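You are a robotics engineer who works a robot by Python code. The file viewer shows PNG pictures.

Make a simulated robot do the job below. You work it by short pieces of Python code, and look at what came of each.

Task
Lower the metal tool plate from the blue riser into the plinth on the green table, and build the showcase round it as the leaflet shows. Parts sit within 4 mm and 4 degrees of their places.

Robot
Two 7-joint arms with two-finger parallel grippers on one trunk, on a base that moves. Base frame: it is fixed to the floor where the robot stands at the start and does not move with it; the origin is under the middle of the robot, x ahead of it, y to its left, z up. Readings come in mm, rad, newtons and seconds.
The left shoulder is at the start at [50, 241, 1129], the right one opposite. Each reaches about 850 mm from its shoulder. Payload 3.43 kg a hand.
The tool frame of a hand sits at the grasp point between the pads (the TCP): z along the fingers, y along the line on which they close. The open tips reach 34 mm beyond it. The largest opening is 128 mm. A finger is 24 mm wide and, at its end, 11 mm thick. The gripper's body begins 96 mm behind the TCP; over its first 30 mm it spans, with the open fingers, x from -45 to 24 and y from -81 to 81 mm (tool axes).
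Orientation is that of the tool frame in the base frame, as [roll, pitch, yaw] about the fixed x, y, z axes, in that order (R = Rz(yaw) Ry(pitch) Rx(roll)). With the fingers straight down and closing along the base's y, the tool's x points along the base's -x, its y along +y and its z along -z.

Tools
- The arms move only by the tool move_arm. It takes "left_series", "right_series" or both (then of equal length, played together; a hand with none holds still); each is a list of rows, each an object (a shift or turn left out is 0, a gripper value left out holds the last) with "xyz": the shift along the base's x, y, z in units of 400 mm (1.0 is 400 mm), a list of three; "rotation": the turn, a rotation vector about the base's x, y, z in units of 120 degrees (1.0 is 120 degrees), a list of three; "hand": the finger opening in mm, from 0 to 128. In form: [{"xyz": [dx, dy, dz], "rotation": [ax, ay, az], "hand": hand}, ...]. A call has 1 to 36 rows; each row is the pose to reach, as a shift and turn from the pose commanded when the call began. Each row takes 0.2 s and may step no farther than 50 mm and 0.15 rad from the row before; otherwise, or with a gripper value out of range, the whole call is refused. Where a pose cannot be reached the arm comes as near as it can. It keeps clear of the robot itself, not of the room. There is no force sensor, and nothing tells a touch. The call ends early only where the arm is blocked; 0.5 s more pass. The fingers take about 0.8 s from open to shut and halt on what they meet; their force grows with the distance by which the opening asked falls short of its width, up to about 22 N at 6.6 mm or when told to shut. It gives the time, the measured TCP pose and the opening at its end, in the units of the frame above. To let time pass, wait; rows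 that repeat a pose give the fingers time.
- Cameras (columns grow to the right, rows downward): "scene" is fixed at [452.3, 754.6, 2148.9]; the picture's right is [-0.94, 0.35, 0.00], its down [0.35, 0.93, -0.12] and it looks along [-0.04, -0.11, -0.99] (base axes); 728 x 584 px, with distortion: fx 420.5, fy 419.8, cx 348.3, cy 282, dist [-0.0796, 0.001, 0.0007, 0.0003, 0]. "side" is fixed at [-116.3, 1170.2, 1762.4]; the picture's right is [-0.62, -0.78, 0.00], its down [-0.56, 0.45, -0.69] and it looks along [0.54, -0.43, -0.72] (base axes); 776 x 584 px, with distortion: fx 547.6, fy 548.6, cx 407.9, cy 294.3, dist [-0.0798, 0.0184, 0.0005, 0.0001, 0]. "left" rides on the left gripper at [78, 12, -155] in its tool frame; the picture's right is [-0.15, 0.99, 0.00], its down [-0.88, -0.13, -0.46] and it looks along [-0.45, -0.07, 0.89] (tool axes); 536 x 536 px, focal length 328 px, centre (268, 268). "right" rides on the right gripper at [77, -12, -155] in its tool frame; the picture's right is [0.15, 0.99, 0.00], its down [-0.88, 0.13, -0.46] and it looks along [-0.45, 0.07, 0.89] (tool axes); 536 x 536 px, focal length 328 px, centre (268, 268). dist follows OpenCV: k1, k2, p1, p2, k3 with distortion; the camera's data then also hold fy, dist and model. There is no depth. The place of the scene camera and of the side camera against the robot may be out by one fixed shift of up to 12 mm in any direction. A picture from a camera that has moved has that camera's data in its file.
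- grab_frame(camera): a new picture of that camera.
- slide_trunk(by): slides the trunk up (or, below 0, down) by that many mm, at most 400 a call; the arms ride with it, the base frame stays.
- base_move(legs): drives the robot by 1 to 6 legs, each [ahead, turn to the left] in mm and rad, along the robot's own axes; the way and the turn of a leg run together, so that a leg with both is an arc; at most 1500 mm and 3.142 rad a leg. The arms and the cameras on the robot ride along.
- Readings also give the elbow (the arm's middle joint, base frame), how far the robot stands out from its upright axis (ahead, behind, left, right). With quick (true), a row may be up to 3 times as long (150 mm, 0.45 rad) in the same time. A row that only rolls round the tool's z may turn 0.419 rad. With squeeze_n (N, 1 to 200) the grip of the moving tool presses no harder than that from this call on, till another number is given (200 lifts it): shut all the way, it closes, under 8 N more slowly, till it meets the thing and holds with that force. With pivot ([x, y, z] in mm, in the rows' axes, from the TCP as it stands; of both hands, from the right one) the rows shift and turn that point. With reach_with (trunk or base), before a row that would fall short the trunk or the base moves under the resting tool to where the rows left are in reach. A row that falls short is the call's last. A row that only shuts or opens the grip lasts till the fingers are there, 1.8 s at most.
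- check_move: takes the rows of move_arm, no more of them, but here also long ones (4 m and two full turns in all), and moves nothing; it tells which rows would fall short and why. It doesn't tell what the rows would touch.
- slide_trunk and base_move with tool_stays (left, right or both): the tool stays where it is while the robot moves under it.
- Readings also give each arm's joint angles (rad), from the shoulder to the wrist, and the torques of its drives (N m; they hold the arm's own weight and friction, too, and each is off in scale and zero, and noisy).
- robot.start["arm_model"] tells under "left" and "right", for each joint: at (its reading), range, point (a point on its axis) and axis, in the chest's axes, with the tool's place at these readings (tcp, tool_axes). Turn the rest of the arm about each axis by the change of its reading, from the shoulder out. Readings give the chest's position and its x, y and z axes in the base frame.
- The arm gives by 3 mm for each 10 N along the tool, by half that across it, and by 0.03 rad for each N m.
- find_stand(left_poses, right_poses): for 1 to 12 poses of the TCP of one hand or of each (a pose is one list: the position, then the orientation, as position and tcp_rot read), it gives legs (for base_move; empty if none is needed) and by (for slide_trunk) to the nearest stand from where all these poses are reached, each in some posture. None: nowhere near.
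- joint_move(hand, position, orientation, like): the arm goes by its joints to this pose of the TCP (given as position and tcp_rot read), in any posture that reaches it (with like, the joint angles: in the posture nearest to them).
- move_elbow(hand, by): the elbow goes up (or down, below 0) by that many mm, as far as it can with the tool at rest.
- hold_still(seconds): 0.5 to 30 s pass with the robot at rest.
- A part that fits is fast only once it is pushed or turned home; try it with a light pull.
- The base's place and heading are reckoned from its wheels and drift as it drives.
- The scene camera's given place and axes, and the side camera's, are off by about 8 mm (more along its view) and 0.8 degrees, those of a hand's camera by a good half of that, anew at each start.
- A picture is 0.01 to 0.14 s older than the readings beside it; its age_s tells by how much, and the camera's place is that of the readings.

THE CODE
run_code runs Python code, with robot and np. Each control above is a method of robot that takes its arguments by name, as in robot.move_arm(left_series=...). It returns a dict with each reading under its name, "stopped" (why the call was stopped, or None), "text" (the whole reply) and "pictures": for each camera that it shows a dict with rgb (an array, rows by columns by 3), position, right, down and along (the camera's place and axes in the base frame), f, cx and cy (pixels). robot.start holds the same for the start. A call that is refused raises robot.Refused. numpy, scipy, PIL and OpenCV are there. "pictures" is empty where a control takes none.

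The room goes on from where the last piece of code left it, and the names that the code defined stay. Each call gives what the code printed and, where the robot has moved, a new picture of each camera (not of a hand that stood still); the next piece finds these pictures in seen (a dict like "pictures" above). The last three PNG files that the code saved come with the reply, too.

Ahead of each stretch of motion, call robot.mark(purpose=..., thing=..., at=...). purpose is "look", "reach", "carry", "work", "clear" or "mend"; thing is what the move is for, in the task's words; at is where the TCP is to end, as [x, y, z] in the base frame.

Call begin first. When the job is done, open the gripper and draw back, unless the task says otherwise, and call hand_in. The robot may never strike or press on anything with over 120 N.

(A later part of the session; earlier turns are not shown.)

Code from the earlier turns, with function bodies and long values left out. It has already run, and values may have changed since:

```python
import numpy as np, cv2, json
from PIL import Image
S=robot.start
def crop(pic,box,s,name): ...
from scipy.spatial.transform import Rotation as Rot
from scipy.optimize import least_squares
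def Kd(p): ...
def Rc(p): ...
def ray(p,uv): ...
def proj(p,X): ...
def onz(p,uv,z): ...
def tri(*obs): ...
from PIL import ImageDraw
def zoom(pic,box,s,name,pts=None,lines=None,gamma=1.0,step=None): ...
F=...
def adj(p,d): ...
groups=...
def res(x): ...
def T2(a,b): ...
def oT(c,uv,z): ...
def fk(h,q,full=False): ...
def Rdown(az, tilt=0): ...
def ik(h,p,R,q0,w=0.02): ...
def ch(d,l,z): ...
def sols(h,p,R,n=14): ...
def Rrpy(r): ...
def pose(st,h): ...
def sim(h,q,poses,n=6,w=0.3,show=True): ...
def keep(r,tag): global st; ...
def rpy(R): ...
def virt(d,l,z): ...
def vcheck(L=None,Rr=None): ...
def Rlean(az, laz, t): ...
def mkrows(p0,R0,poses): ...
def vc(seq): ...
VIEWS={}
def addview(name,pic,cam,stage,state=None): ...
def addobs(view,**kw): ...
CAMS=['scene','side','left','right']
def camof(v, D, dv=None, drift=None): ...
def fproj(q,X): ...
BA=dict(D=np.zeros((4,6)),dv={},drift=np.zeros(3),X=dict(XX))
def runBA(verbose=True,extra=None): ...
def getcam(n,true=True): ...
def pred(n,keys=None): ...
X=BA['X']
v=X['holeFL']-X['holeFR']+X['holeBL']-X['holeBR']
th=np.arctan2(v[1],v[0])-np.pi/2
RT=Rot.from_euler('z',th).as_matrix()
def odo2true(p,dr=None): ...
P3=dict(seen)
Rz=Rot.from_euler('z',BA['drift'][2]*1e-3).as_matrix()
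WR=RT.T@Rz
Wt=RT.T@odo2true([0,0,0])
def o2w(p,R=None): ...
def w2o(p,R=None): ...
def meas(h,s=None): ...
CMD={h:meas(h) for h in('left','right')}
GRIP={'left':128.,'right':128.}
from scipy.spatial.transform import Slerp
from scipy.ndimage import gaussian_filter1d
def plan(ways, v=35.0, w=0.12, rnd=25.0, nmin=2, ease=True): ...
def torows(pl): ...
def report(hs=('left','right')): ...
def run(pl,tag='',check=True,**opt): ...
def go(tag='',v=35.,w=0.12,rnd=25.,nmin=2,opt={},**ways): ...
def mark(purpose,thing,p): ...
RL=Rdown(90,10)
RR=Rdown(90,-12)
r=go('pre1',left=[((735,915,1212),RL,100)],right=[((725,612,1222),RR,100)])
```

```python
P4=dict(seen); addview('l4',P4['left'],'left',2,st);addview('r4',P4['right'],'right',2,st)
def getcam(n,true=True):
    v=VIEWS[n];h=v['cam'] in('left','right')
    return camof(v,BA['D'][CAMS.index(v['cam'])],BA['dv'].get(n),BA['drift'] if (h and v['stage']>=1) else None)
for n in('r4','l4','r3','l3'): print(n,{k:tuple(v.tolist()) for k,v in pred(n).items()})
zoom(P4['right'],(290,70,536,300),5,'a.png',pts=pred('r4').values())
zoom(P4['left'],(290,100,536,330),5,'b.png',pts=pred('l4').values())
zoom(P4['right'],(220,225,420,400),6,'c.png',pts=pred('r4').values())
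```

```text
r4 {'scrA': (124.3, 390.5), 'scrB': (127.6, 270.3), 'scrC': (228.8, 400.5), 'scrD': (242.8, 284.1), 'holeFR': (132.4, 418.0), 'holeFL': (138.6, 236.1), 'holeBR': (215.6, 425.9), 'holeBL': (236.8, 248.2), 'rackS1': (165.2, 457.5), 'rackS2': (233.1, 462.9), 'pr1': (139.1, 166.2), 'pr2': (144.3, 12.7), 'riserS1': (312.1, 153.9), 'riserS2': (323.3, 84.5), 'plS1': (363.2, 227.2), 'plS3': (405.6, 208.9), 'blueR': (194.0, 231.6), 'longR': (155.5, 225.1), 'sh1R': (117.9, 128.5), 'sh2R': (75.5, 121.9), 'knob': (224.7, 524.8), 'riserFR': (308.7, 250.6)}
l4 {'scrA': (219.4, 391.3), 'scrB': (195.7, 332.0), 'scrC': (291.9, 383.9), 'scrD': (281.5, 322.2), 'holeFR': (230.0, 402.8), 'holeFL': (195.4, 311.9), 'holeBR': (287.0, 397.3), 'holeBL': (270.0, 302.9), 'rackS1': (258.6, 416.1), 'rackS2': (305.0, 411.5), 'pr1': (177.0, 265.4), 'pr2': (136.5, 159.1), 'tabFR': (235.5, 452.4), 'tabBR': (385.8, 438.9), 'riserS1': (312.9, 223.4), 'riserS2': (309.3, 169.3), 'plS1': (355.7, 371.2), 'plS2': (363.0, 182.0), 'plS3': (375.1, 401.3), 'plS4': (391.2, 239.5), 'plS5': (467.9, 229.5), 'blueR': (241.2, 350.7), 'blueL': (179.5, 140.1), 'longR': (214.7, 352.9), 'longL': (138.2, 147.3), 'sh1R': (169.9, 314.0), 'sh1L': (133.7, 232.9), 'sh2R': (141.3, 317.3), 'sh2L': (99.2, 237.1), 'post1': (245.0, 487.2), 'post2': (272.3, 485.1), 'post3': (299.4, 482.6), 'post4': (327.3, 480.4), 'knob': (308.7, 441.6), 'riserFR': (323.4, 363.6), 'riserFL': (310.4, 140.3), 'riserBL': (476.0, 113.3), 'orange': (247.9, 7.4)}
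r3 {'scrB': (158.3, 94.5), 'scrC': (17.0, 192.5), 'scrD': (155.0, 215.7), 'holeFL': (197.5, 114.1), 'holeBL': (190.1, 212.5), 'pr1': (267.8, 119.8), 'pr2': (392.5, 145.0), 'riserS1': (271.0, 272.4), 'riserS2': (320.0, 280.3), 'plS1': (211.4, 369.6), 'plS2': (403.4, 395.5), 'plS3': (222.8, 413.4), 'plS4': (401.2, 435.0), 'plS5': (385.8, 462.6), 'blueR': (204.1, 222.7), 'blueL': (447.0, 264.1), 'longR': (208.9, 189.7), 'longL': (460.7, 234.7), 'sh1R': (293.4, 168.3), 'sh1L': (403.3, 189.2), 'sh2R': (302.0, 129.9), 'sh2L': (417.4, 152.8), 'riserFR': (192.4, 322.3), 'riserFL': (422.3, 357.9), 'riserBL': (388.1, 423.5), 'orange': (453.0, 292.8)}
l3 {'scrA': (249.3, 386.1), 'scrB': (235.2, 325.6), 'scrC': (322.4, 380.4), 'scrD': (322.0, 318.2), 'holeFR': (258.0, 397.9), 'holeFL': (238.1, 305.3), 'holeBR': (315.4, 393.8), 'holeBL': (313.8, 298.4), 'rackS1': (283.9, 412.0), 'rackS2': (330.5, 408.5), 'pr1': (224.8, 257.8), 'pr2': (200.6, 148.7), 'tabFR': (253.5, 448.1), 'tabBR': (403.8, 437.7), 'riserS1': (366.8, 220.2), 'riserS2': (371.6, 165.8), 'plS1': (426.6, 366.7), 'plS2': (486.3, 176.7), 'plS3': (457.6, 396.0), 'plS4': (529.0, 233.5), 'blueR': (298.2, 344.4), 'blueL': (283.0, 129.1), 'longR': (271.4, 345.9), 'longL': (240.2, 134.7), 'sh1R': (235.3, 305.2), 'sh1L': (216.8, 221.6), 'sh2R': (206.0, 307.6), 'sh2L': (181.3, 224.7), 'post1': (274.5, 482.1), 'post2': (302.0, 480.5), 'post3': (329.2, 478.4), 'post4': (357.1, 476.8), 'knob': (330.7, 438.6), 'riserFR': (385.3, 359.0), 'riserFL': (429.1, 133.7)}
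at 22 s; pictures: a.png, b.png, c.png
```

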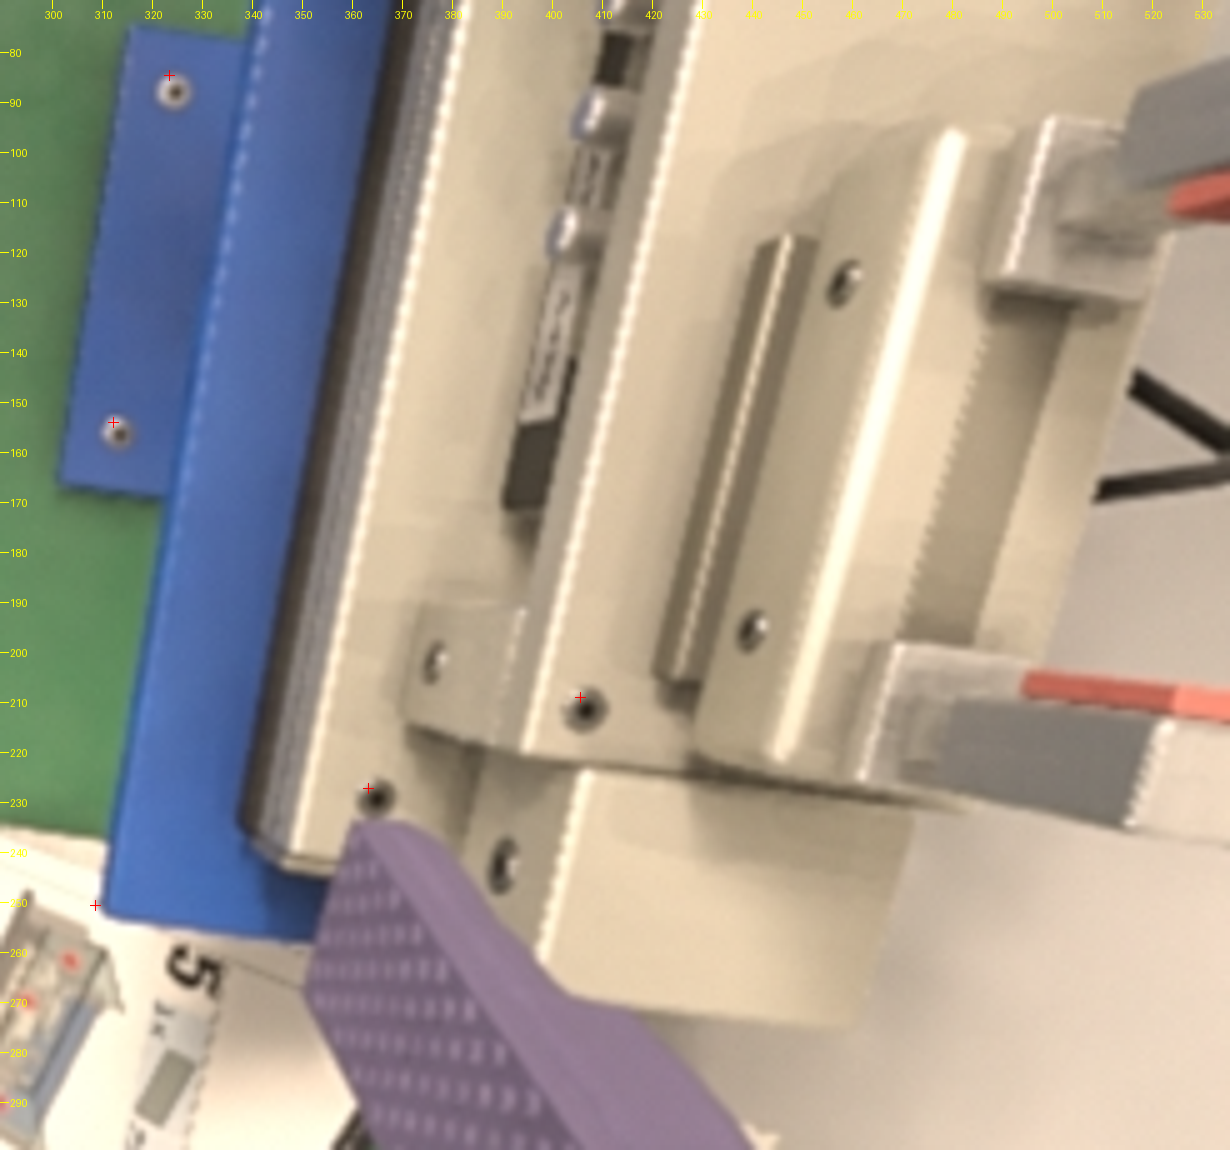

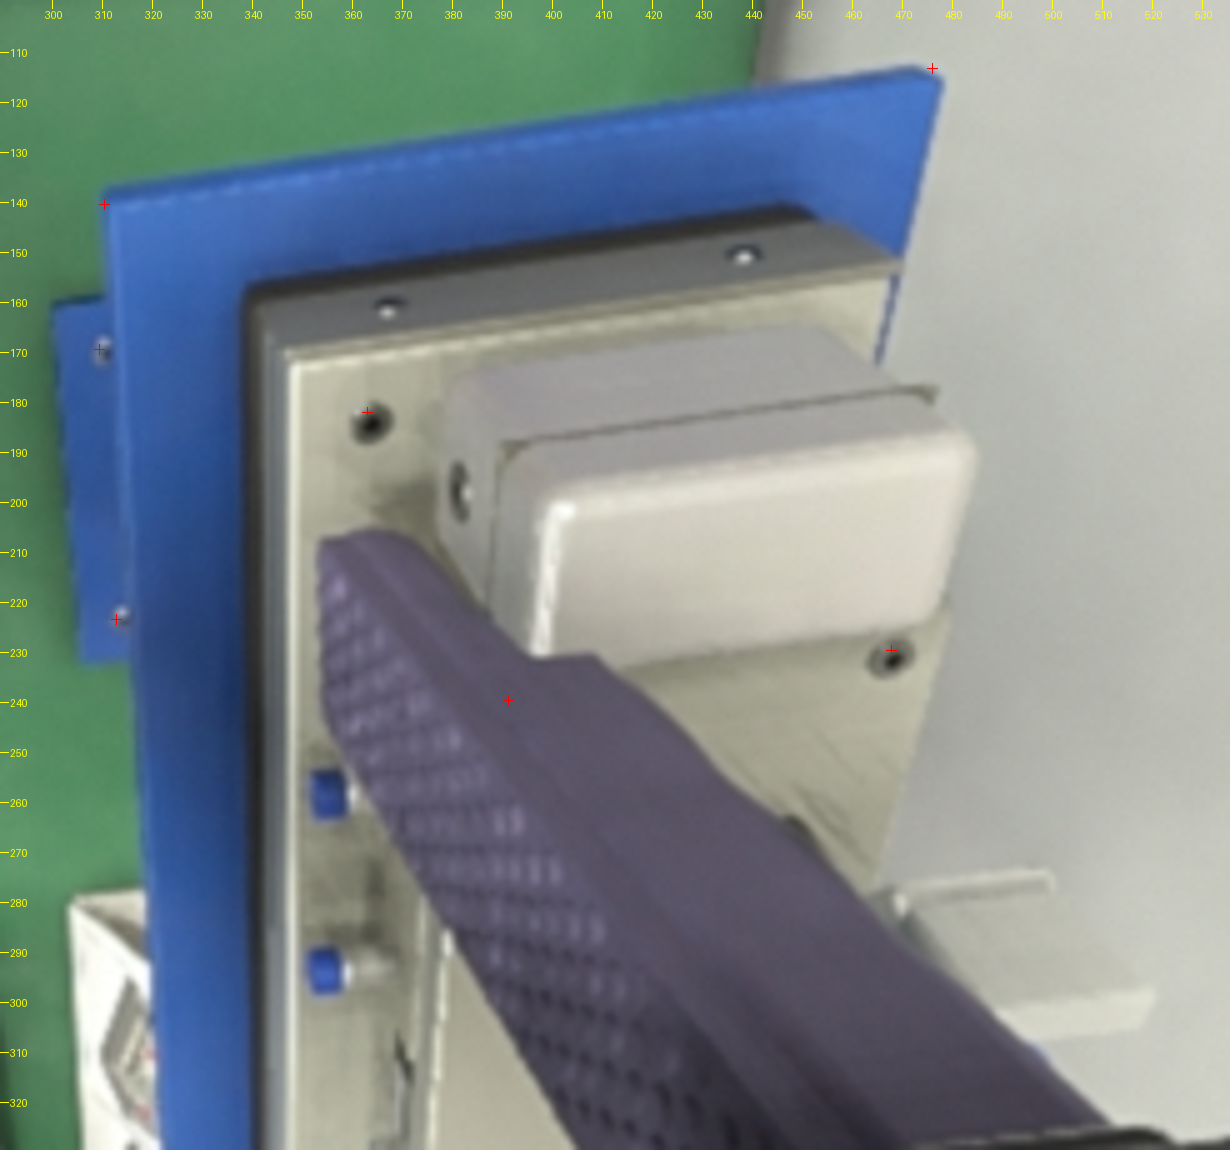

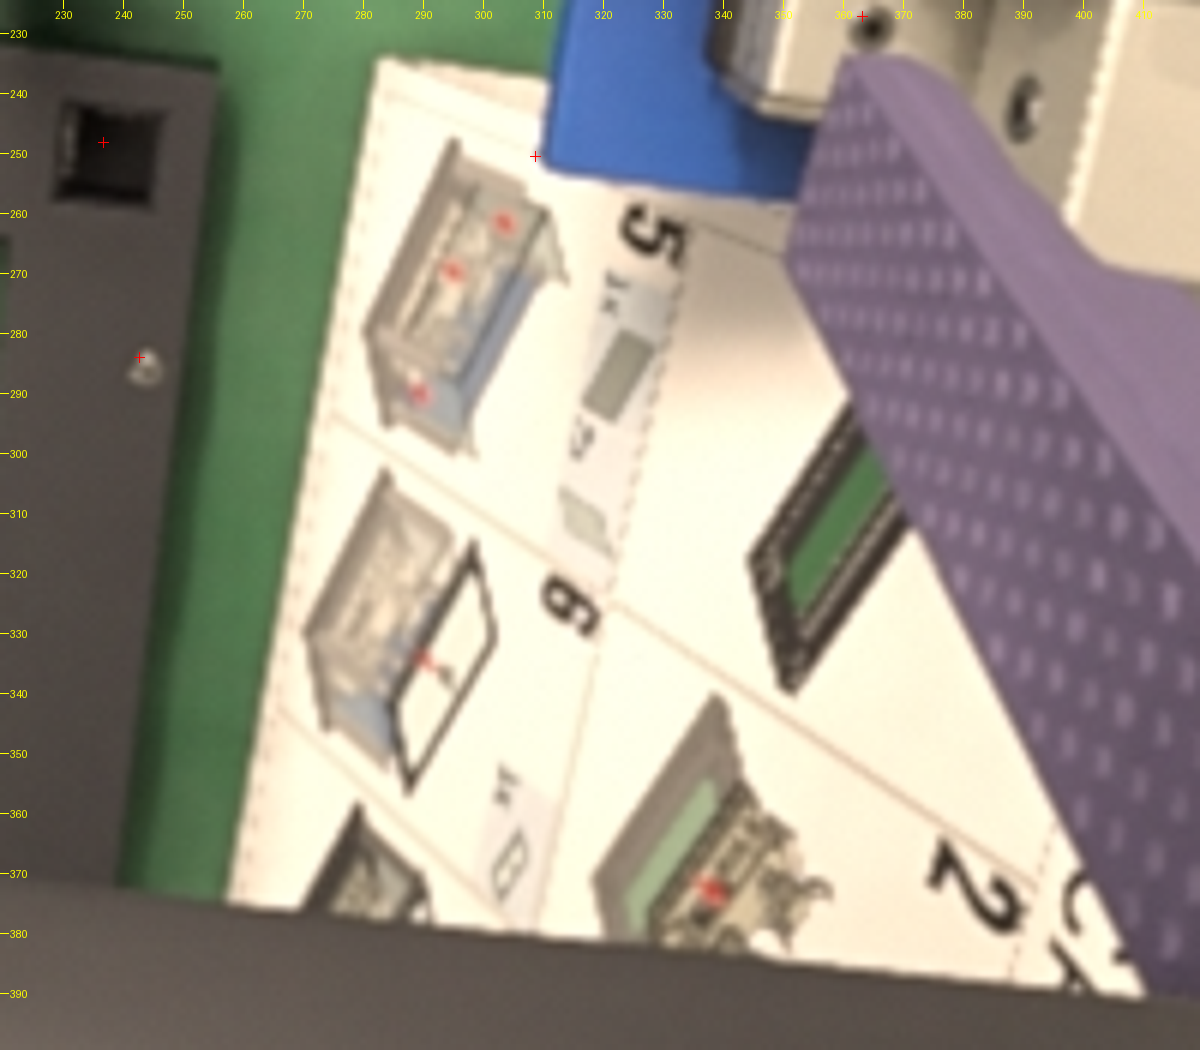

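```python
def blob(rgb,uv,r):
    g=rgb.astype(float);c=np.array(uv,float)
    for it in range(6):
        R2=int(r*1.9)+2;u0,v0=int(round(c[0])),int(round(c[1]))
        if u0-R2<0 or v0-R2<0 or u0+R2>=g.shape[1] or v0+R2>=g.shape[0]: return None
        pa=g[v0-R2:v0+R2+1,u0-R2:u0+R2+1];V,U=np.mgrid[v0-R2:v0+R2+1,u0-R2:u0+R2+1];d=np.hypot(U-c[0],V-c[1])
        bg=np.median(pa[(d>r*1.3)&(d<r*1.8+1)],axis=0);w=np.linalg.norm(pa-bg,axis=2);m=d<r*1.3+(1.5 if it<2 else .5)
        w=np.clip((w-0.15*w[m].max())/(0.3*w[m].max()),0,1)*m
        c=np.array([(w*U).sum(),(w*V).sum()])/w.sum()
    return c
def montage(items,name,R=9,s=9,cols=7,gamma=.8):
    W=(2*R+1)*s;im=Image.new('RGB',(W*cols,W*((len(items)+cols-1)//cols)))
    for i,(lab,rgb,uv) in enumerate(items):
        u0,v0=int(round(uv[0])),int(round(uv[1]))
        t=Image.fromarray((255*(rgb/255.)**gamma).astype(np.uint8)).crop((u0-R,v0-R,u0+R+1,v0+R+1)).resize((W,W),Image.BICUBIC);d=ImageDraw.Draw(t)
        x,y=(uv[0]-u0+R+.5)*s,(uv[1]-v0+R+.5)*s
        d.line([(x-6,y),(x+6,y)],fill=(255,0,0));d.line([(x,y-6),(x,y+6)],fill=(255,0,0));d.text((2,2),lab+' %.1f,%.1f'%tuple(uv),fill=(255,255,0))
        im.paste(t,((i%cols)*W,(i//cols)*W))
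    im.save(name)
def autoscr(spec,name='a.png',commit=True):
    items=[]
    for n,keys in spec.items():
        q=getcam(n)
        for k in keys:
            uv=fproj(q,BA['X'][k])[0];r=max(1.6,3.2*q['f']/((BA['X'][k]-q['position'])@q['along']))
            c=blob(q['rgb'],uv,r*1.15)
            if c is None: continue
            items.append((n+' '+k,q['rgb'],c))
            if commit: F[k][n]=tuple(c)
    montage(items,name)
autoscr({'r4':['scrD','pr1','pr2','riserS1','riserS2','plS1','plS3'],'l4':['scrD','pr2','plS2','plS5'],'r3':['scrB','scrC','pr1','riserS1','riserS2'],'l3':['scrB','scrD','pr2','riserS1','riserS2','plS2','plS4']})
# leaflet, straightened
BL=np.array([767.9,566.1,811.9])+[4,1,0];BR=np.array([754.2,151.5,814.1])+[4,1,0];TR=np.array([905.2,139.7,1064.5])+[4,1,0]
def rect(q,o,ex,ey,W,H):
    U,V=np.meshgrid(np.linspace(0,1,W),np.linspace(0,1,H));Xw=(o+U[...,None]*ex+V[...,None]*ey).reshape(-1,3)@RT.T
    uv=fproj(q,Xw).reshape(H,W,2).astype(np.float32);return cv2.remap(q['rgb'],uv[...,0],uv[...,1],cv2.INTER_CUBIC)
Image.fromarray(rect(getcam('side'),BL+TR-BR,BR-BL,BR-TR,1200,850)).save('b.png')
Image.fromarray(rect(getcam('r4'),BL+TR-BR,BR-BL,BR-TR,1200,850)).save('c.png')
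```

```text
at 22 s; pictures: a.png, b.png, c.png
```

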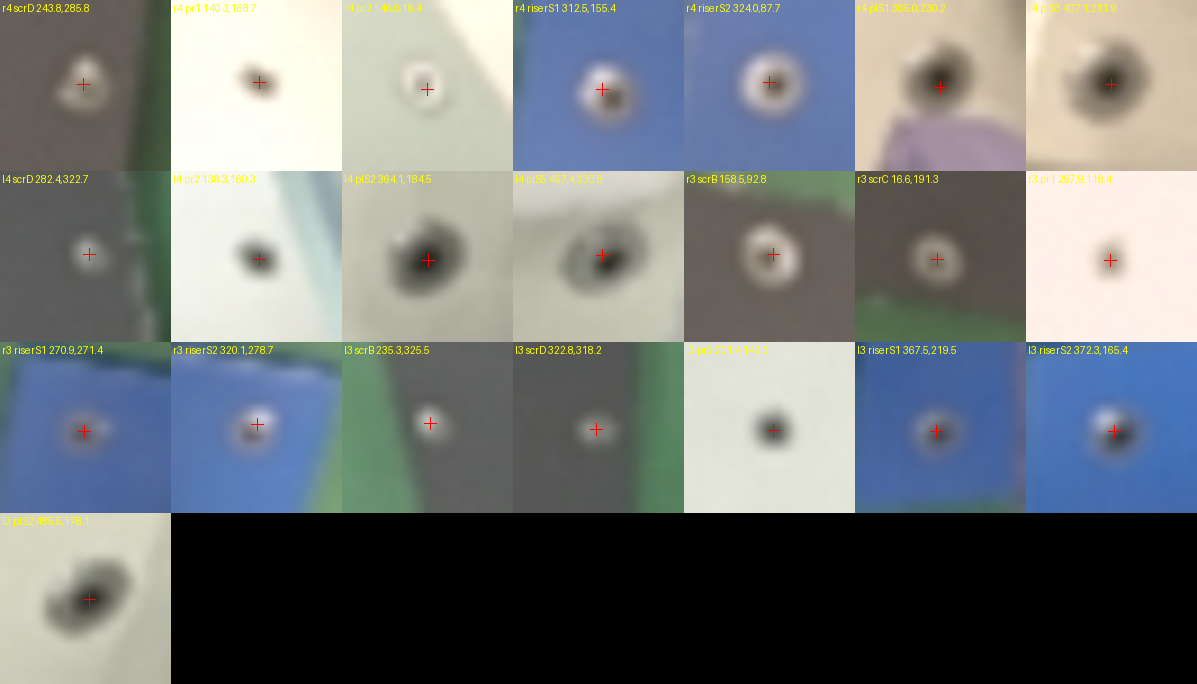

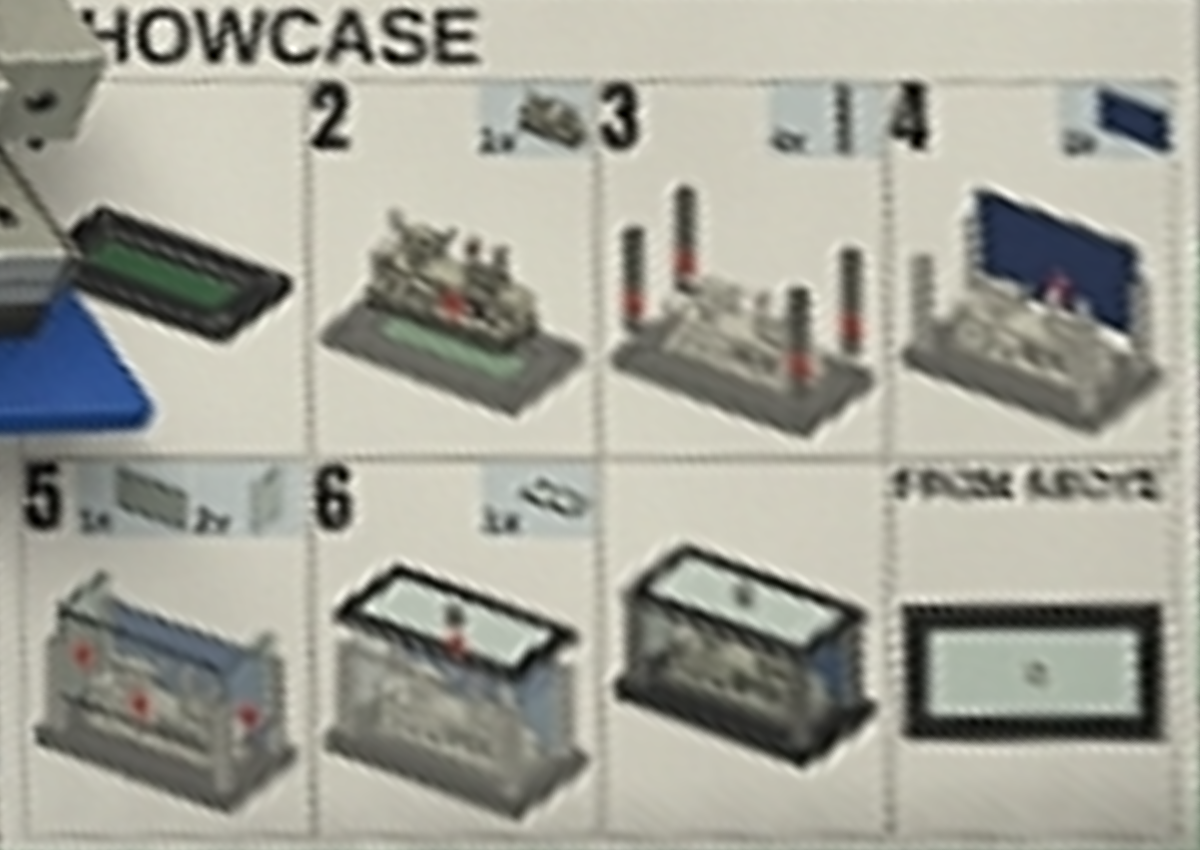

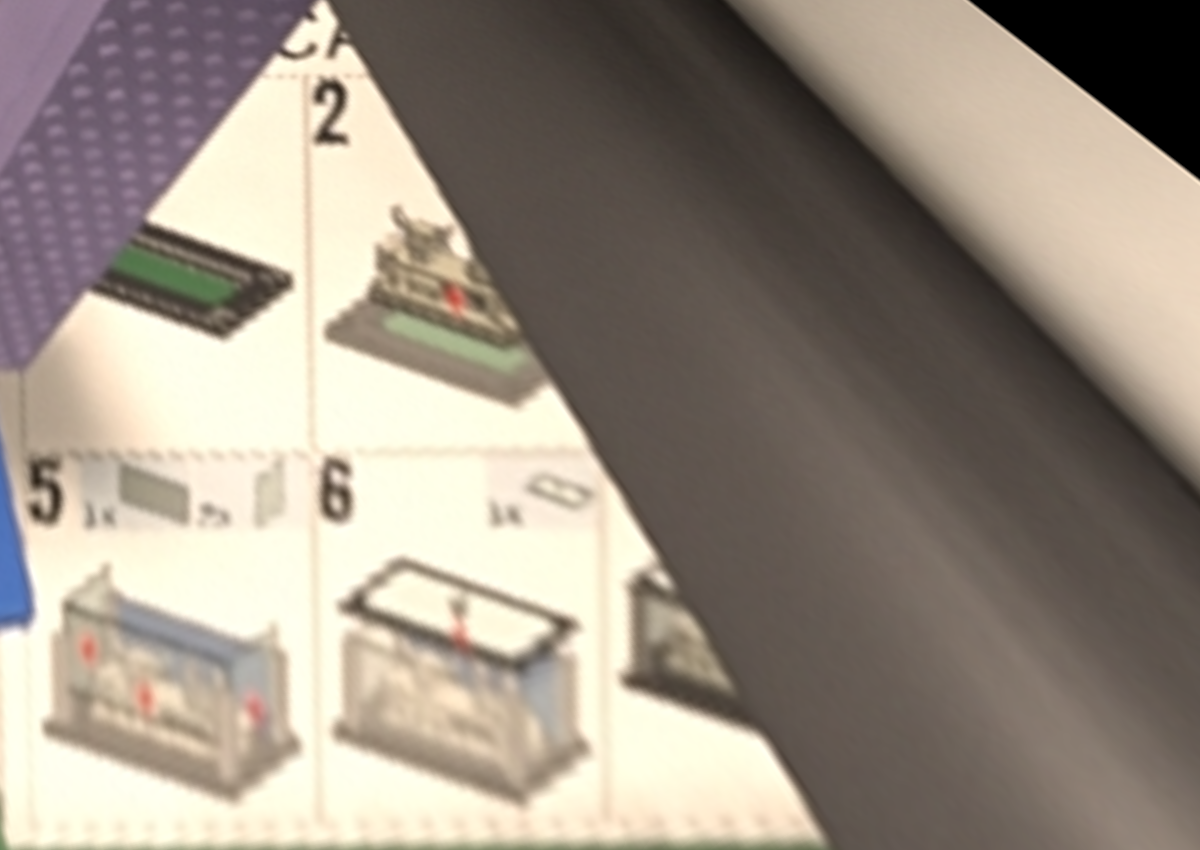

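```python
addobs('r4',riserS1=(313,156.2),plS1=(364.8,229.2),plS3=(406.7,211.4),holeBL=(237.7,250.2)); F['pr2'].pop('r4')
addobs('r3',riserS2=(319.7,279.3),scrB=(158.2,93.1));addobs('l4',plS5=(467.7,231.2),plS2=(364,184.2))
BA['drift1']=np.zeros(3)
def drf(v,dr,dr1): return None if v['stage']==0 or v['cam'] in('scene','side') else (dr+dr1 if v['stage']==1 else dr)
def getcam(n,true=True):
    v=VIEWS[n]
    return camof(v,BA['D'][CAMS.index(v['cam'])],BA['dv'].get(n),drf(v,BA['drift'],BA['drift1']))
EXTRA=[None]
def runBA(verbose=True,last=8):
    extra=EXTRA[0]
    nm=[k for k in F if len(F[k])>=2]
    hv=[n for n in VIEWS if VIEWS[n]['cam'] in('left','right') and any(n in F[k] for k in nm)]
    vs=[n for n in VIEWS if any(n in F[k] for k in nm)]
    for k in nm:
        if k not in BA['X']: BA['X'][k]=tri(*[(getcam(n),uv) for n,uv in F[k].items()])[0]
    ob={n:([i for i,k in enumerate(nm) if n in F[k]],np.array([F[k][n] for k in nm if n in F[k]],float)) for n in vs}
    gi=[[nm.index(k) for k in g if k in nm] for g in groups]
    n0=30+6*len(hv);cache={}
    def res(x):
        D=x[:24].reshape(4,6);dr=x[24:27];dr1=x[27:30];dv=x[30:n0].reshape(-1,6);X=x[n0:].reshape(-1,3);r=[]
        for n in vs:
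            v=VIEWS[n];a=D[CAMS.index(v['cam'])];b=dv[hv.index(n)] if n in hv else None;c=drf(v,dr,dr1)
            key=(n,a.tobytes(),None if b is None else b.tobytes(),None if c is None else c.tobytes())
            if key not in cache: cache[key]=camof(v,a,b,c)
            r.append(((fproj(cache[key],X[ob[n][0]])-ob[n][1])/0.4).ravel())
        r.append((D[:2]/[7,7,9,8,8,8]).ravel());r.append((D[2:]/[2.7,2.7,2.7,4.7,4.7,4.7]).ravel())
        r.append(dr/[30,30,50]);r.append(dr1/[2,2,4]);r.append((dv/[.6,.6,.6,1.3,1.3,1.3]).ravel())
        for g in gi:
            if len(g)>1: z=X[g,2];r.append((z-z.mean())/0.4)
        if extra: r.append(extra(dict(zip(nm,X))))
        return np.concatenate(r)
    x0=np.r_[BA['D'].ravel(),BA['drift'],BA['drift1'],np.ravel([BA['dv'].get(n,np.zeros(6)) for n in hv]),np.ravel([BA['X'][k] for k in nm])]
    o=least_squares(res,x0,loss='soft_l1',f_scale=1.5,max_nfev=12)
    x=o.x;BA['D']=x[:24].reshape(4,6);BA['drift']=x[24:27];BA['drift1']=x[27:30];BA['dv']=dict(zip(hv,x[30:n0].reshape(-1,6)));BA['X'].update(zip(nm,x[n0:].reshape(-1,3)))
    sdv=np.sqrt(np.diag(np.linalg.inv(o.jac.T@o.jac)));BA['sd']=dict(zip(nm,sdv[n0:].reshape(-1,3)))
    if verbose:
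        print('cost',round(o.cost,1),'n',len(o.fun)-len(x));print(BA['D'][2:]);print('sd',sdv[12:24]);print('drift',BA['drift'],BA['drift1'])
        for j,n in enumerate(vs):
            e=fproj(getcam(n),np.array([BA['X'][nm[i]] for i in ob[n][0]]))-ob[n][1]
            bad=[(nm[i],np.round(q,1).tolist()) for i,q in zip(ob[n][0],e) if np.linalg.norm(q)>1.2]
            if bad or j>=len(vs)-last: print(n,len(e),round(float(np.sqrt((e**2).mean())),2),BA['dv'].get(n,''),bad)
def t2w(X):
    Rz=Rot.from_euler('z',BA['drift'][2]*1e-3).as_matrix(); c=np.array([0,700,0.])
    return o2w(Rz.T@(np.array(X)-c-[BA['drift'][0],BA['drift'][1],0])+c)
def w2t(p): return odo2true(w2o(p))
def wcam(n):
    q=dict(getcam(n));p=t2w(q['position'])
    for k in('right','down','along'): q[k]=t2w(q['position']+q[k])-p
    q['position']=p;return q
def XW(k): return t2w(BA['X'][k])
runBA()
for k in ['holeFR','holeFL','holeBR','holeBL','plS1','plS2','plS3','plS4','plS5','riserFL']: print(k,XW(k),BA['sd'][k])
r4,l4=wcam('r4'),wcam('l4');zt=XW('plS3')[2]
print('Rblk',[onz(r4,uv,zt-1) for uv in [(406,223.5),(397,262),(472.5,233),(459,274.5)]])
print('Rblk tri',tri((r4,(459,274.5)),(wcam('side'),(282.5,227))))
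print('Lbox seam',tri((l4,(389.5,188)),(wcam('side'),(177,358.5))),tri((l4,(477,176.5)),(wcam('side'),(149.5,341.5))))
print('Lbox top',tri((l4,(402,201.5)),(wcam('side'),(174.8,350.3))))
print('jaw',tri((l4,(520.5,297)),(wcam('side'),(153,293.5))))
print('pjaw',tri((r4,(515,235)),(wcam('side'),(274,208))))
print('baseFL',tri((l4,(346.5,169.5)),(wcam('side'),(196.5,383.5))),'BL',tri((l4,(470.5,151)),(wcam('side'),(153,356))))
```

```text
cost 67.4 n 215
[[ 0.33  5.76  0.21  2.67 -3.69 -5.86]
 [-1.    1.71  6.85 -0.4   0.05  6.09]]
sd [1.16 1.89 1.97 1.7  2.08 2.3  1.07 1.31 2.33 1.79 1.68 2.45]
drift [ 22.17  13.14 -10.69] [ 0.05 -0.93 -0.05]
l1 6 0.18 [ 0.19  0.19 -0.07 -0.17  0.1   0.06] []
r1 5 0.38 [ 0.02 -0.34  0.2   0.47 -0.24 -1.14] []
l2 13 0.36 [0.18 0.12 0.33 0.4  0.88 0.01] []
r2 15 0.17 [ 0.26 -0.11 -0.07  0.3   0.84  0.34] []
l3 6 0.21 [ 0.01  0.13 -0.11 -0.74 -0.62  0.08] []
r3 5 0.1 [-0.26  0.35  0.22 -1.28 -0.39 -0.34] []
l4 4 0.1 [-0.43 -0.2  -0.12  0.58 -0.75 -0.3 ] []
r4 7 0.09 [-0.04  0.03 -0.16  0.68 -0.02  0.62] []
holeFR [530.74 165.94 832.13] [0.97 0.94 2.69]
holeFL [530.   530.24 832.24] [1.52 1.61 2.68]
holeBR [694.37 165.27 832.26] [1.39 1.34 2.7 ]
holeBL [695.35 530.97 832.27] [1.62 1.83 2.68]
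plS1 [ 818.21  621.15 1084.07] [1.95 2.22 2.69]
plS2 [ 818.44  890.71 1084.08] [2.52 2.72 2.67]
plS3 [ 825.99  644.35 1142.9 ] [2.01 2.28 2.66]
plS4 [ 825.71  868.01 1142.9 ] [2.52 2.73 2.67]
plS5 [ 881.93  868.29 1142.95] [2.55 2.8  2.66]
riserFL [ 779.72  920.85 1044.34] [2.67 2.75 2.99]
Rblk [array([ 828.13,  635.52, 1141.9 ]), array([ 828.49,  605.56, 1141.9 ]), array([ 880.74,  635.27, 1141.9 ]), array([ 879.92,  602.02, 1141.9 ])]
Rblk tri (array([ 876.78,  602.94, 1146.41]), array([0.04, 0.04]))
Lbox seam (array([ 823.22,  908.11, 1134.96]), array([0.15, 0.15])) (array([ 883.02,  908.26, 1135.8 ]), array([0.04, 0.04]))
Lbox top (array([ 828.45,  902.86, 1146.2 ]), array([0.54, 0.54]))
jaw (array([ 864.34,  880.2 , 1226.31]), array([0.98, 0.98]))
pjaw (array([ 843.99,  643.13, 1227.42]), array([0.49, 0.49]))
baseFL (array([ 803.16,  906.65, 1085.45]), array([0.07, 0.07])) BL (array([ 908.52,  904.05, 1077.79]), array([0.24, 0.24]))
at 22 s; pictures: none, as the robot has not moved
```

```python
r=go('pre2',left=[((820,910,1206),RL,90),((853.5,904,1196),RL,88)],right=[((820,612,1206),RR,88),((854,613,1192),RR,84)])
```

```text
{"left joints allow a turn about the tool's z of": [1.571, -4.363], "right joints allow a turn about the tool's z of": [4.014, -2.094]}
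left p [ 853.44  906.15 1194.7 ] err [-0.06  2.15 -1.3 ] rot mrad [ 2.53 -1.57  2.87] grip 87.9 q [ 1.97  0.39 -1.72  0.64  1.96 -1.82 -1.31] tq [15.84 -1.91  3.63 -1.7   0.18 -0.01 -0.11]
right p [ 855.01  614.22 1191.3 ] err [ 1.01  1.22 -0.7 ] rot mrad [1.56 1.56 1.93] grip 84.0 q [ 1.97  0.05 -1.75  0.61 -1.04  1.69 -0.93] tq [16.91  2.34  5.21 -2.13  0.24 -0.29  0.11]
chest [ 260.1   634.25 1225.8 ] clock 24.2
at 24 s; pictures: scene, right, left, side
```

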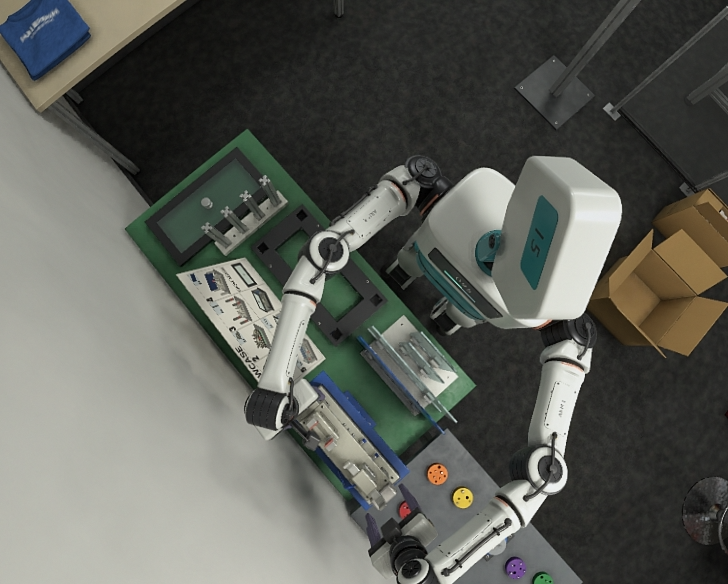

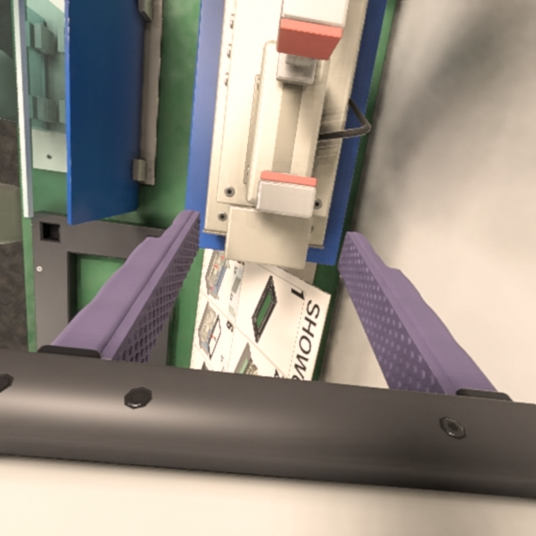

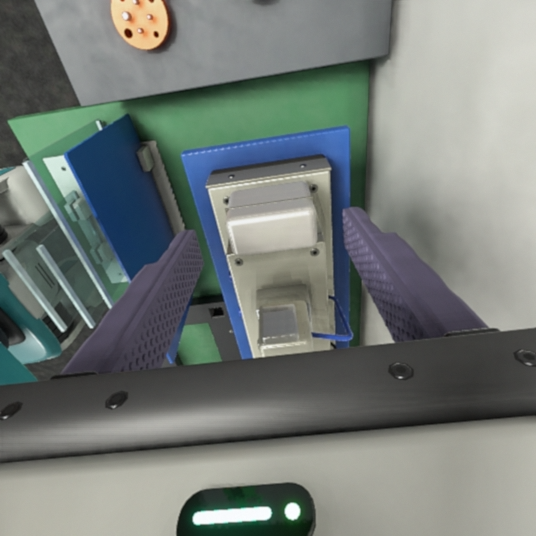

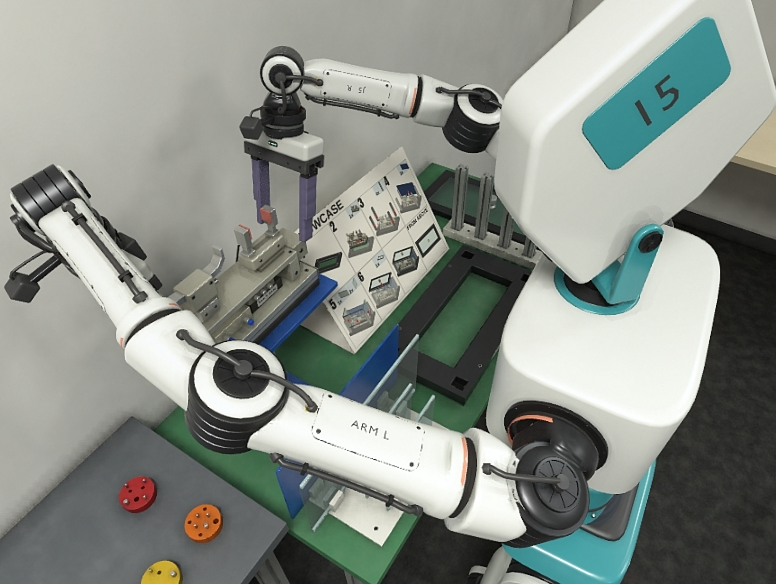

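```python
P5=dict(seen); addview('l5',P5['left'],'left',2,st);addview('r5',P5['right'],'right',2,st)
autoscr({'r5':['scrB','pr1','plS3','plS1'],'l5':['plS4','plS5','pr2']},'c.png')
def fing(h,g=None,s=None):
    p,R=meas(h,s);g=(s or st)[h+'_gripper_width'] if g is None else g
    return np.array([p+R@[x,y*g/2,34] for y in(-1,1) for x in(-12,12)])
zoom(P5['right'],(170,160,380,300),6,'a.png',pts=list(fproj(wcam('r5'),fing('right')))+list(pred('r5').values()))
zoom(P5['left'],(170,140,380,360),5.5,'b.png',pts=list(fproj(wcam('l5'),fing('left')))+list(pred('l5').values()))
```

```text
at 24 s; pictures: c.png, a.png, b.png
```

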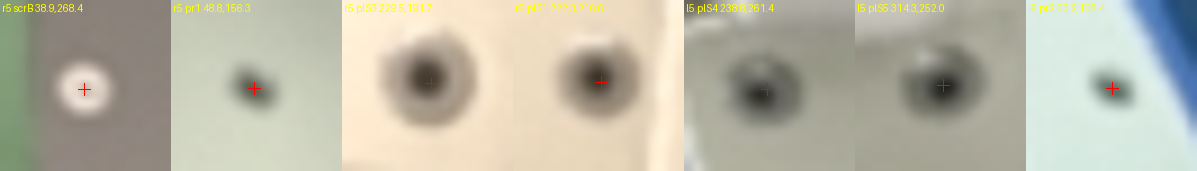

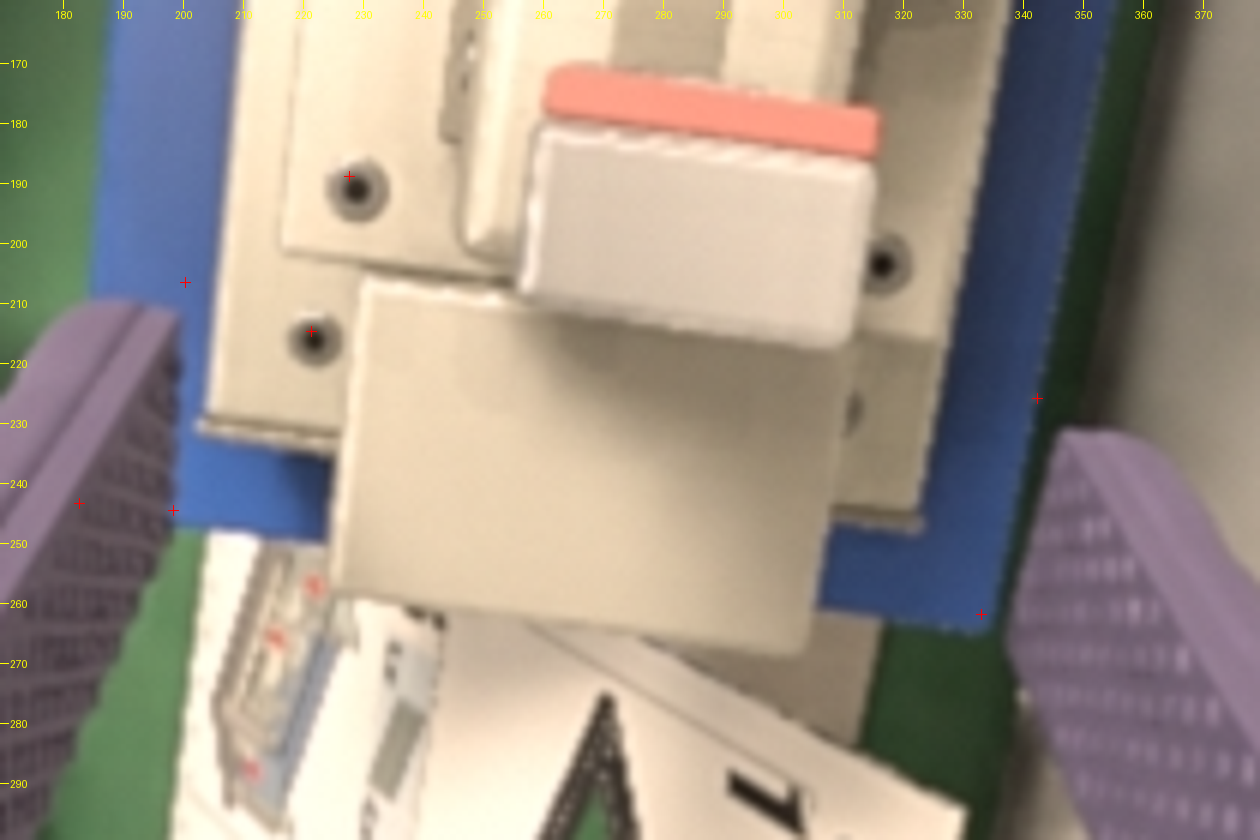

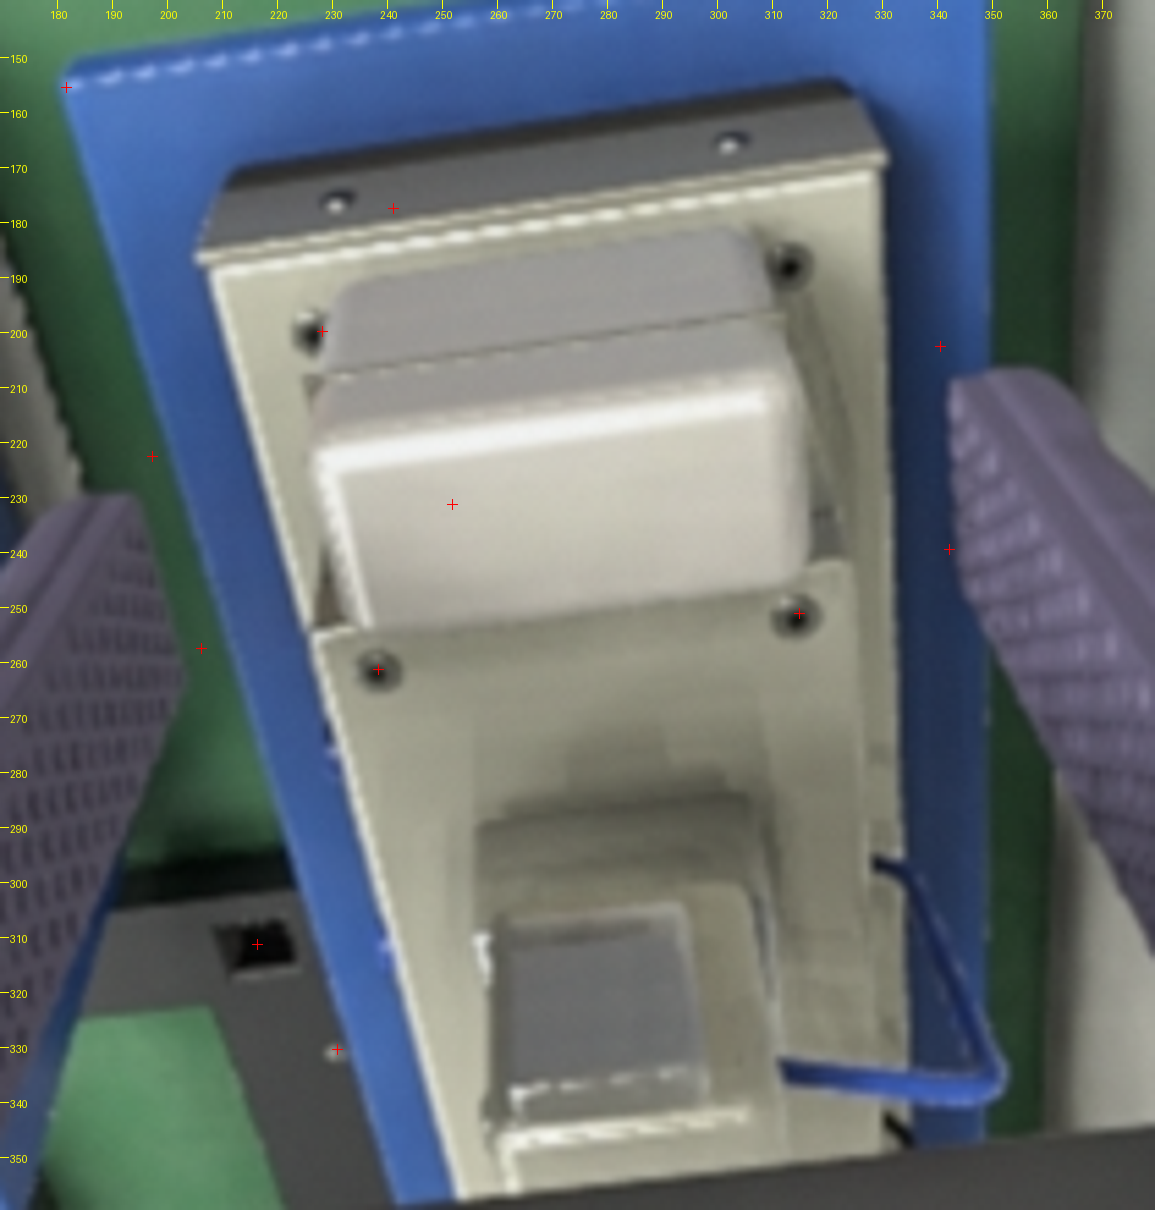

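```python
addobs('r5',plS3=(229.0,191.1),plS1=(222,216.1),plS6=(316.7,203.3));addobs('l5',plS4=(238.3,261.7),plS5=(314.2,251.8),plS7=(313.2,188),scrD=(230.5,331),plE1=(230.8,176),plE2=(302.3,165.2))
addobs('l4',plE1=(367.3,161),plE2=(438.3,150.5));addobs('side',plE1=(189.4,382.2),plE2=(162.8,365.6));addobs('scene',plS6=(303.6,422.1))
addobs('l5',cFL=(205,186),cBL=(331,168));addobs('l4',cFL=(346.3,169.7),cBL=(470.5,151.3));addobs('r5',cFR=(202,231.7),cBR=(323,247.8));addobs('r4',cFR=(345.5,243.5))
groups[5].append('plS6');groups.append(['cFL','cBL','cFR']);groups.append(['plE1','plE2'])
runBA()
for k in ['holeFR','holeFL','holeBR','holeBL','plS1','plS2','plS3','plS4','plS5','plS6','cFL','cBL','cFR','plE1','plE2']: print(k,XW(k),BA['sd'][k])
r5,l5=wcam('r5'),wcam('l5');zt=XW('plS3')[2]
print('cBR',onz(r5,(323,247.8),XW('cFR')[2]))
print('Rblk',tri((r5,(229.5,205.3)),(wcam('r4'),(405.5,223.3))),tri((r5,(303.5,268.7)),(wcam('r4'),(459,274.5))),onz(r5,(224,258.5),zt))
print('Lbox seam',tri((l5,(224.5,208)),(wcam('l4'),(389.5,188))),tri((l5,(313,196)),(wcam('l4'),(477,176.5))))
print('deck',onz(l5,(226,254.5),zt),onz(l5,(324,241),zt),onz(r5,(216,201.5),zt))
```

```text
cost 72.9 n 247
[[ 0.55  5.59  0.37  2.62 -3.88 -5.27]
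 [-1.45  1.44  6.76 -0.66  0.25  6.61]]
sd [1.08 1.81 1.93 1.55 1.84 1.97 0.95 1.22 2.28 1.66 1.44 2.13]
drift [ 22.62  13.7  -10.61] [-0.14 -0.88 -0.2 ]
l2 13 0.36 [ 0.15  0.15  0.29  0.27  0.82 -0.  ] []
r2 15 0.17 [ 0.27 -0.1  -0.05  0.3   0.72  0.36] []
l3 6 0.2 [-0.06  0.15 -0.13 -0.89 -0.82  0.1 ] []
r3 5 0.09 [-0.25  0.32  0.18 -1.14 -0.46 -0.21] []
l4 8 0.18 [-0.55 -0.11 -0.11  0.45 -0.85 -0.02] []
r4 8 0.15 [ 0.1   0.42 -0.11  0.51  0.    0.97] []
l5 8 0.17 [ 0.27 -0.21  0.1   0.5   0.42 -0.17] []
r5 6 0.15 [-0.2  -0.37 -0.05  0.03  0.11 -0.4 ] []
holeFR [530.26 165.49 831.84] [0.93 0.9  2.55]
holeFL [529.72 529.97 831.94] [1.4  1.48 2.54]
holeBR [693.94 164.74 831.97] [1.3  1.25 2.55]
holeBL [695.19 530.59 831.97] [1.5  1.66 2.53]
plS1 [ 818.15  620.7  1083.8 ] [1.77 1.97 2.5 ]
plS2 [ 818.57  890.48 1083.8 ] [2.32 2.38 2.5 ]
plS3 [ 826.16  643.78 1142.4 ] [1.83 2.01 2.44]
plS4 [ 826.17  867.72 1142.37] [2.25 2.38 2.44]
plS5 [ 882.06  867.96 1142.57] [2.32 2.44 2.44]
plS6 [ 882.06  643.81 1142.44] [1.91 2.11 2.47]
cFL [ 803.26  905.64 1083.78] [2.32 2.4  2.56]
cBL [ 905.28  905.67 1083.65] [2.47 2.52 2.57]
cFR [ 803.11  605.49 1083.63] [1.73 1.95 2.56]
plE1 [ 823.85  906.46 1072.7 ] [2.34 2.41 2.54]
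plE2 [ 883.8   906.74 1072.78] [2.43 2.47 2.56]
cBR [ 904.91  605.74 1083.63]
Rblk (array([ 827.43,  635.14, 1142.25]), array([0.17, 0.17])) (array([ 881.26,  600.43, 1140.1 ]), array([0.8, 0.8])) [ 827.65  600.17 1142.4 ]
Lbox seam (array([ 823.89,  907.19, 1132.99]), array([0.02, 0.02])) (array([ 884.64,  906.91, 1133.16]), array([0.04, 0.04]))
deck [ 818.71  875.41 1142.4 ] [ 889.38  876.01 1142.4 ] [ 818.8   636.16 1142.4 ]
at 24 s; pictures: none, as the robot has not moved
```

```python
def rebase(h,dp,drot=(0,0,0)): CMD[h]=(CMD[h][0]+np.array(dp),Rot.from_rotvec(np.array(drot)*1e-3).as_matrix()@CMD[h][1])
rebase('left',(0,1.3,-1.7),(2.5,-1.6,3.5));rebase('right',(.9,.7,-.1),(1.5,1,.3))
r=go('down',v=18,left=[((854.2,896,1138),RL,80)],right=[((854.3,614,1132),RR,76)])
st_open=st
def grip(tag='grip',n=1,opt={},**g): return run({h:[(CMD[h][0],CMD[h][1],float(x))]*n for h,x in g.items()},tag,check=False,**opt)
r=grip(left=0,right=0)
st_closed=st
```

```text
{"left joints allow a turn about the tool's z of": [1.745, -4.363], "right joints allow a turn about the tool's z of": [4.014, -2.094]}
left p [ 853.48  895.45 1138.9 ] err [-0.72 -0.55  0.9 ] rot mrad [2.53 1.57 0.32] grip 79.7 q [ 1.89  0.46 -1.73  0.82  1.96 -1.7  -1.23] tq [15.85 -0.89  4.46 -1.69  0.11  0.1  -0.06]
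right p [ 853.99  614.07 1132.9 ] err [-0.31  0.07  0.9 ] rot mrad [ 0.56 -0.58  3.48] grip 79.9 q [ 1.9   0.14 -1.77  0.81 -1.07  1.55 -0.86] tq [16.5   0.97  6.14 -2.66  0.25 -0.2   0.  ]
chest [ 260.87  635.14 1227.9 ] clock 26.1
{"left joints allow a turn about the tool's z of": [1.745, -4.363], "right joints allow a turn about the tool's z of": [4.014, -2.094]}
left p [ 853.59  896.04 1139.1 ] err [-0.61  0.04  1.1 ] rot mrad [-1.47  1.57  0.32] grip 60.2 q [ 1.89  0.46 -1.73  0.82  1.96 -1.7  -1.23] tq [16.25 -0.76  4.24 -2.31 -0.32  0.54 -0.13]
right p [ 853.45  614.06 1132.9 ] err [-0.85  0.06  0.9 ] rot mrad [-0.44 -0.58  1.48] grip 53.8 q [ 1.9   0.14 -1.77  0.82 -1.07  1.55 -0.85] tq [17.01  1.93  6.21 -1.84  0.24 -0.16  0.13]
chest [ 260.64  635.12 1227.9 ] clock 27.4
at 27 s; pictures: scene, right, left, side
```

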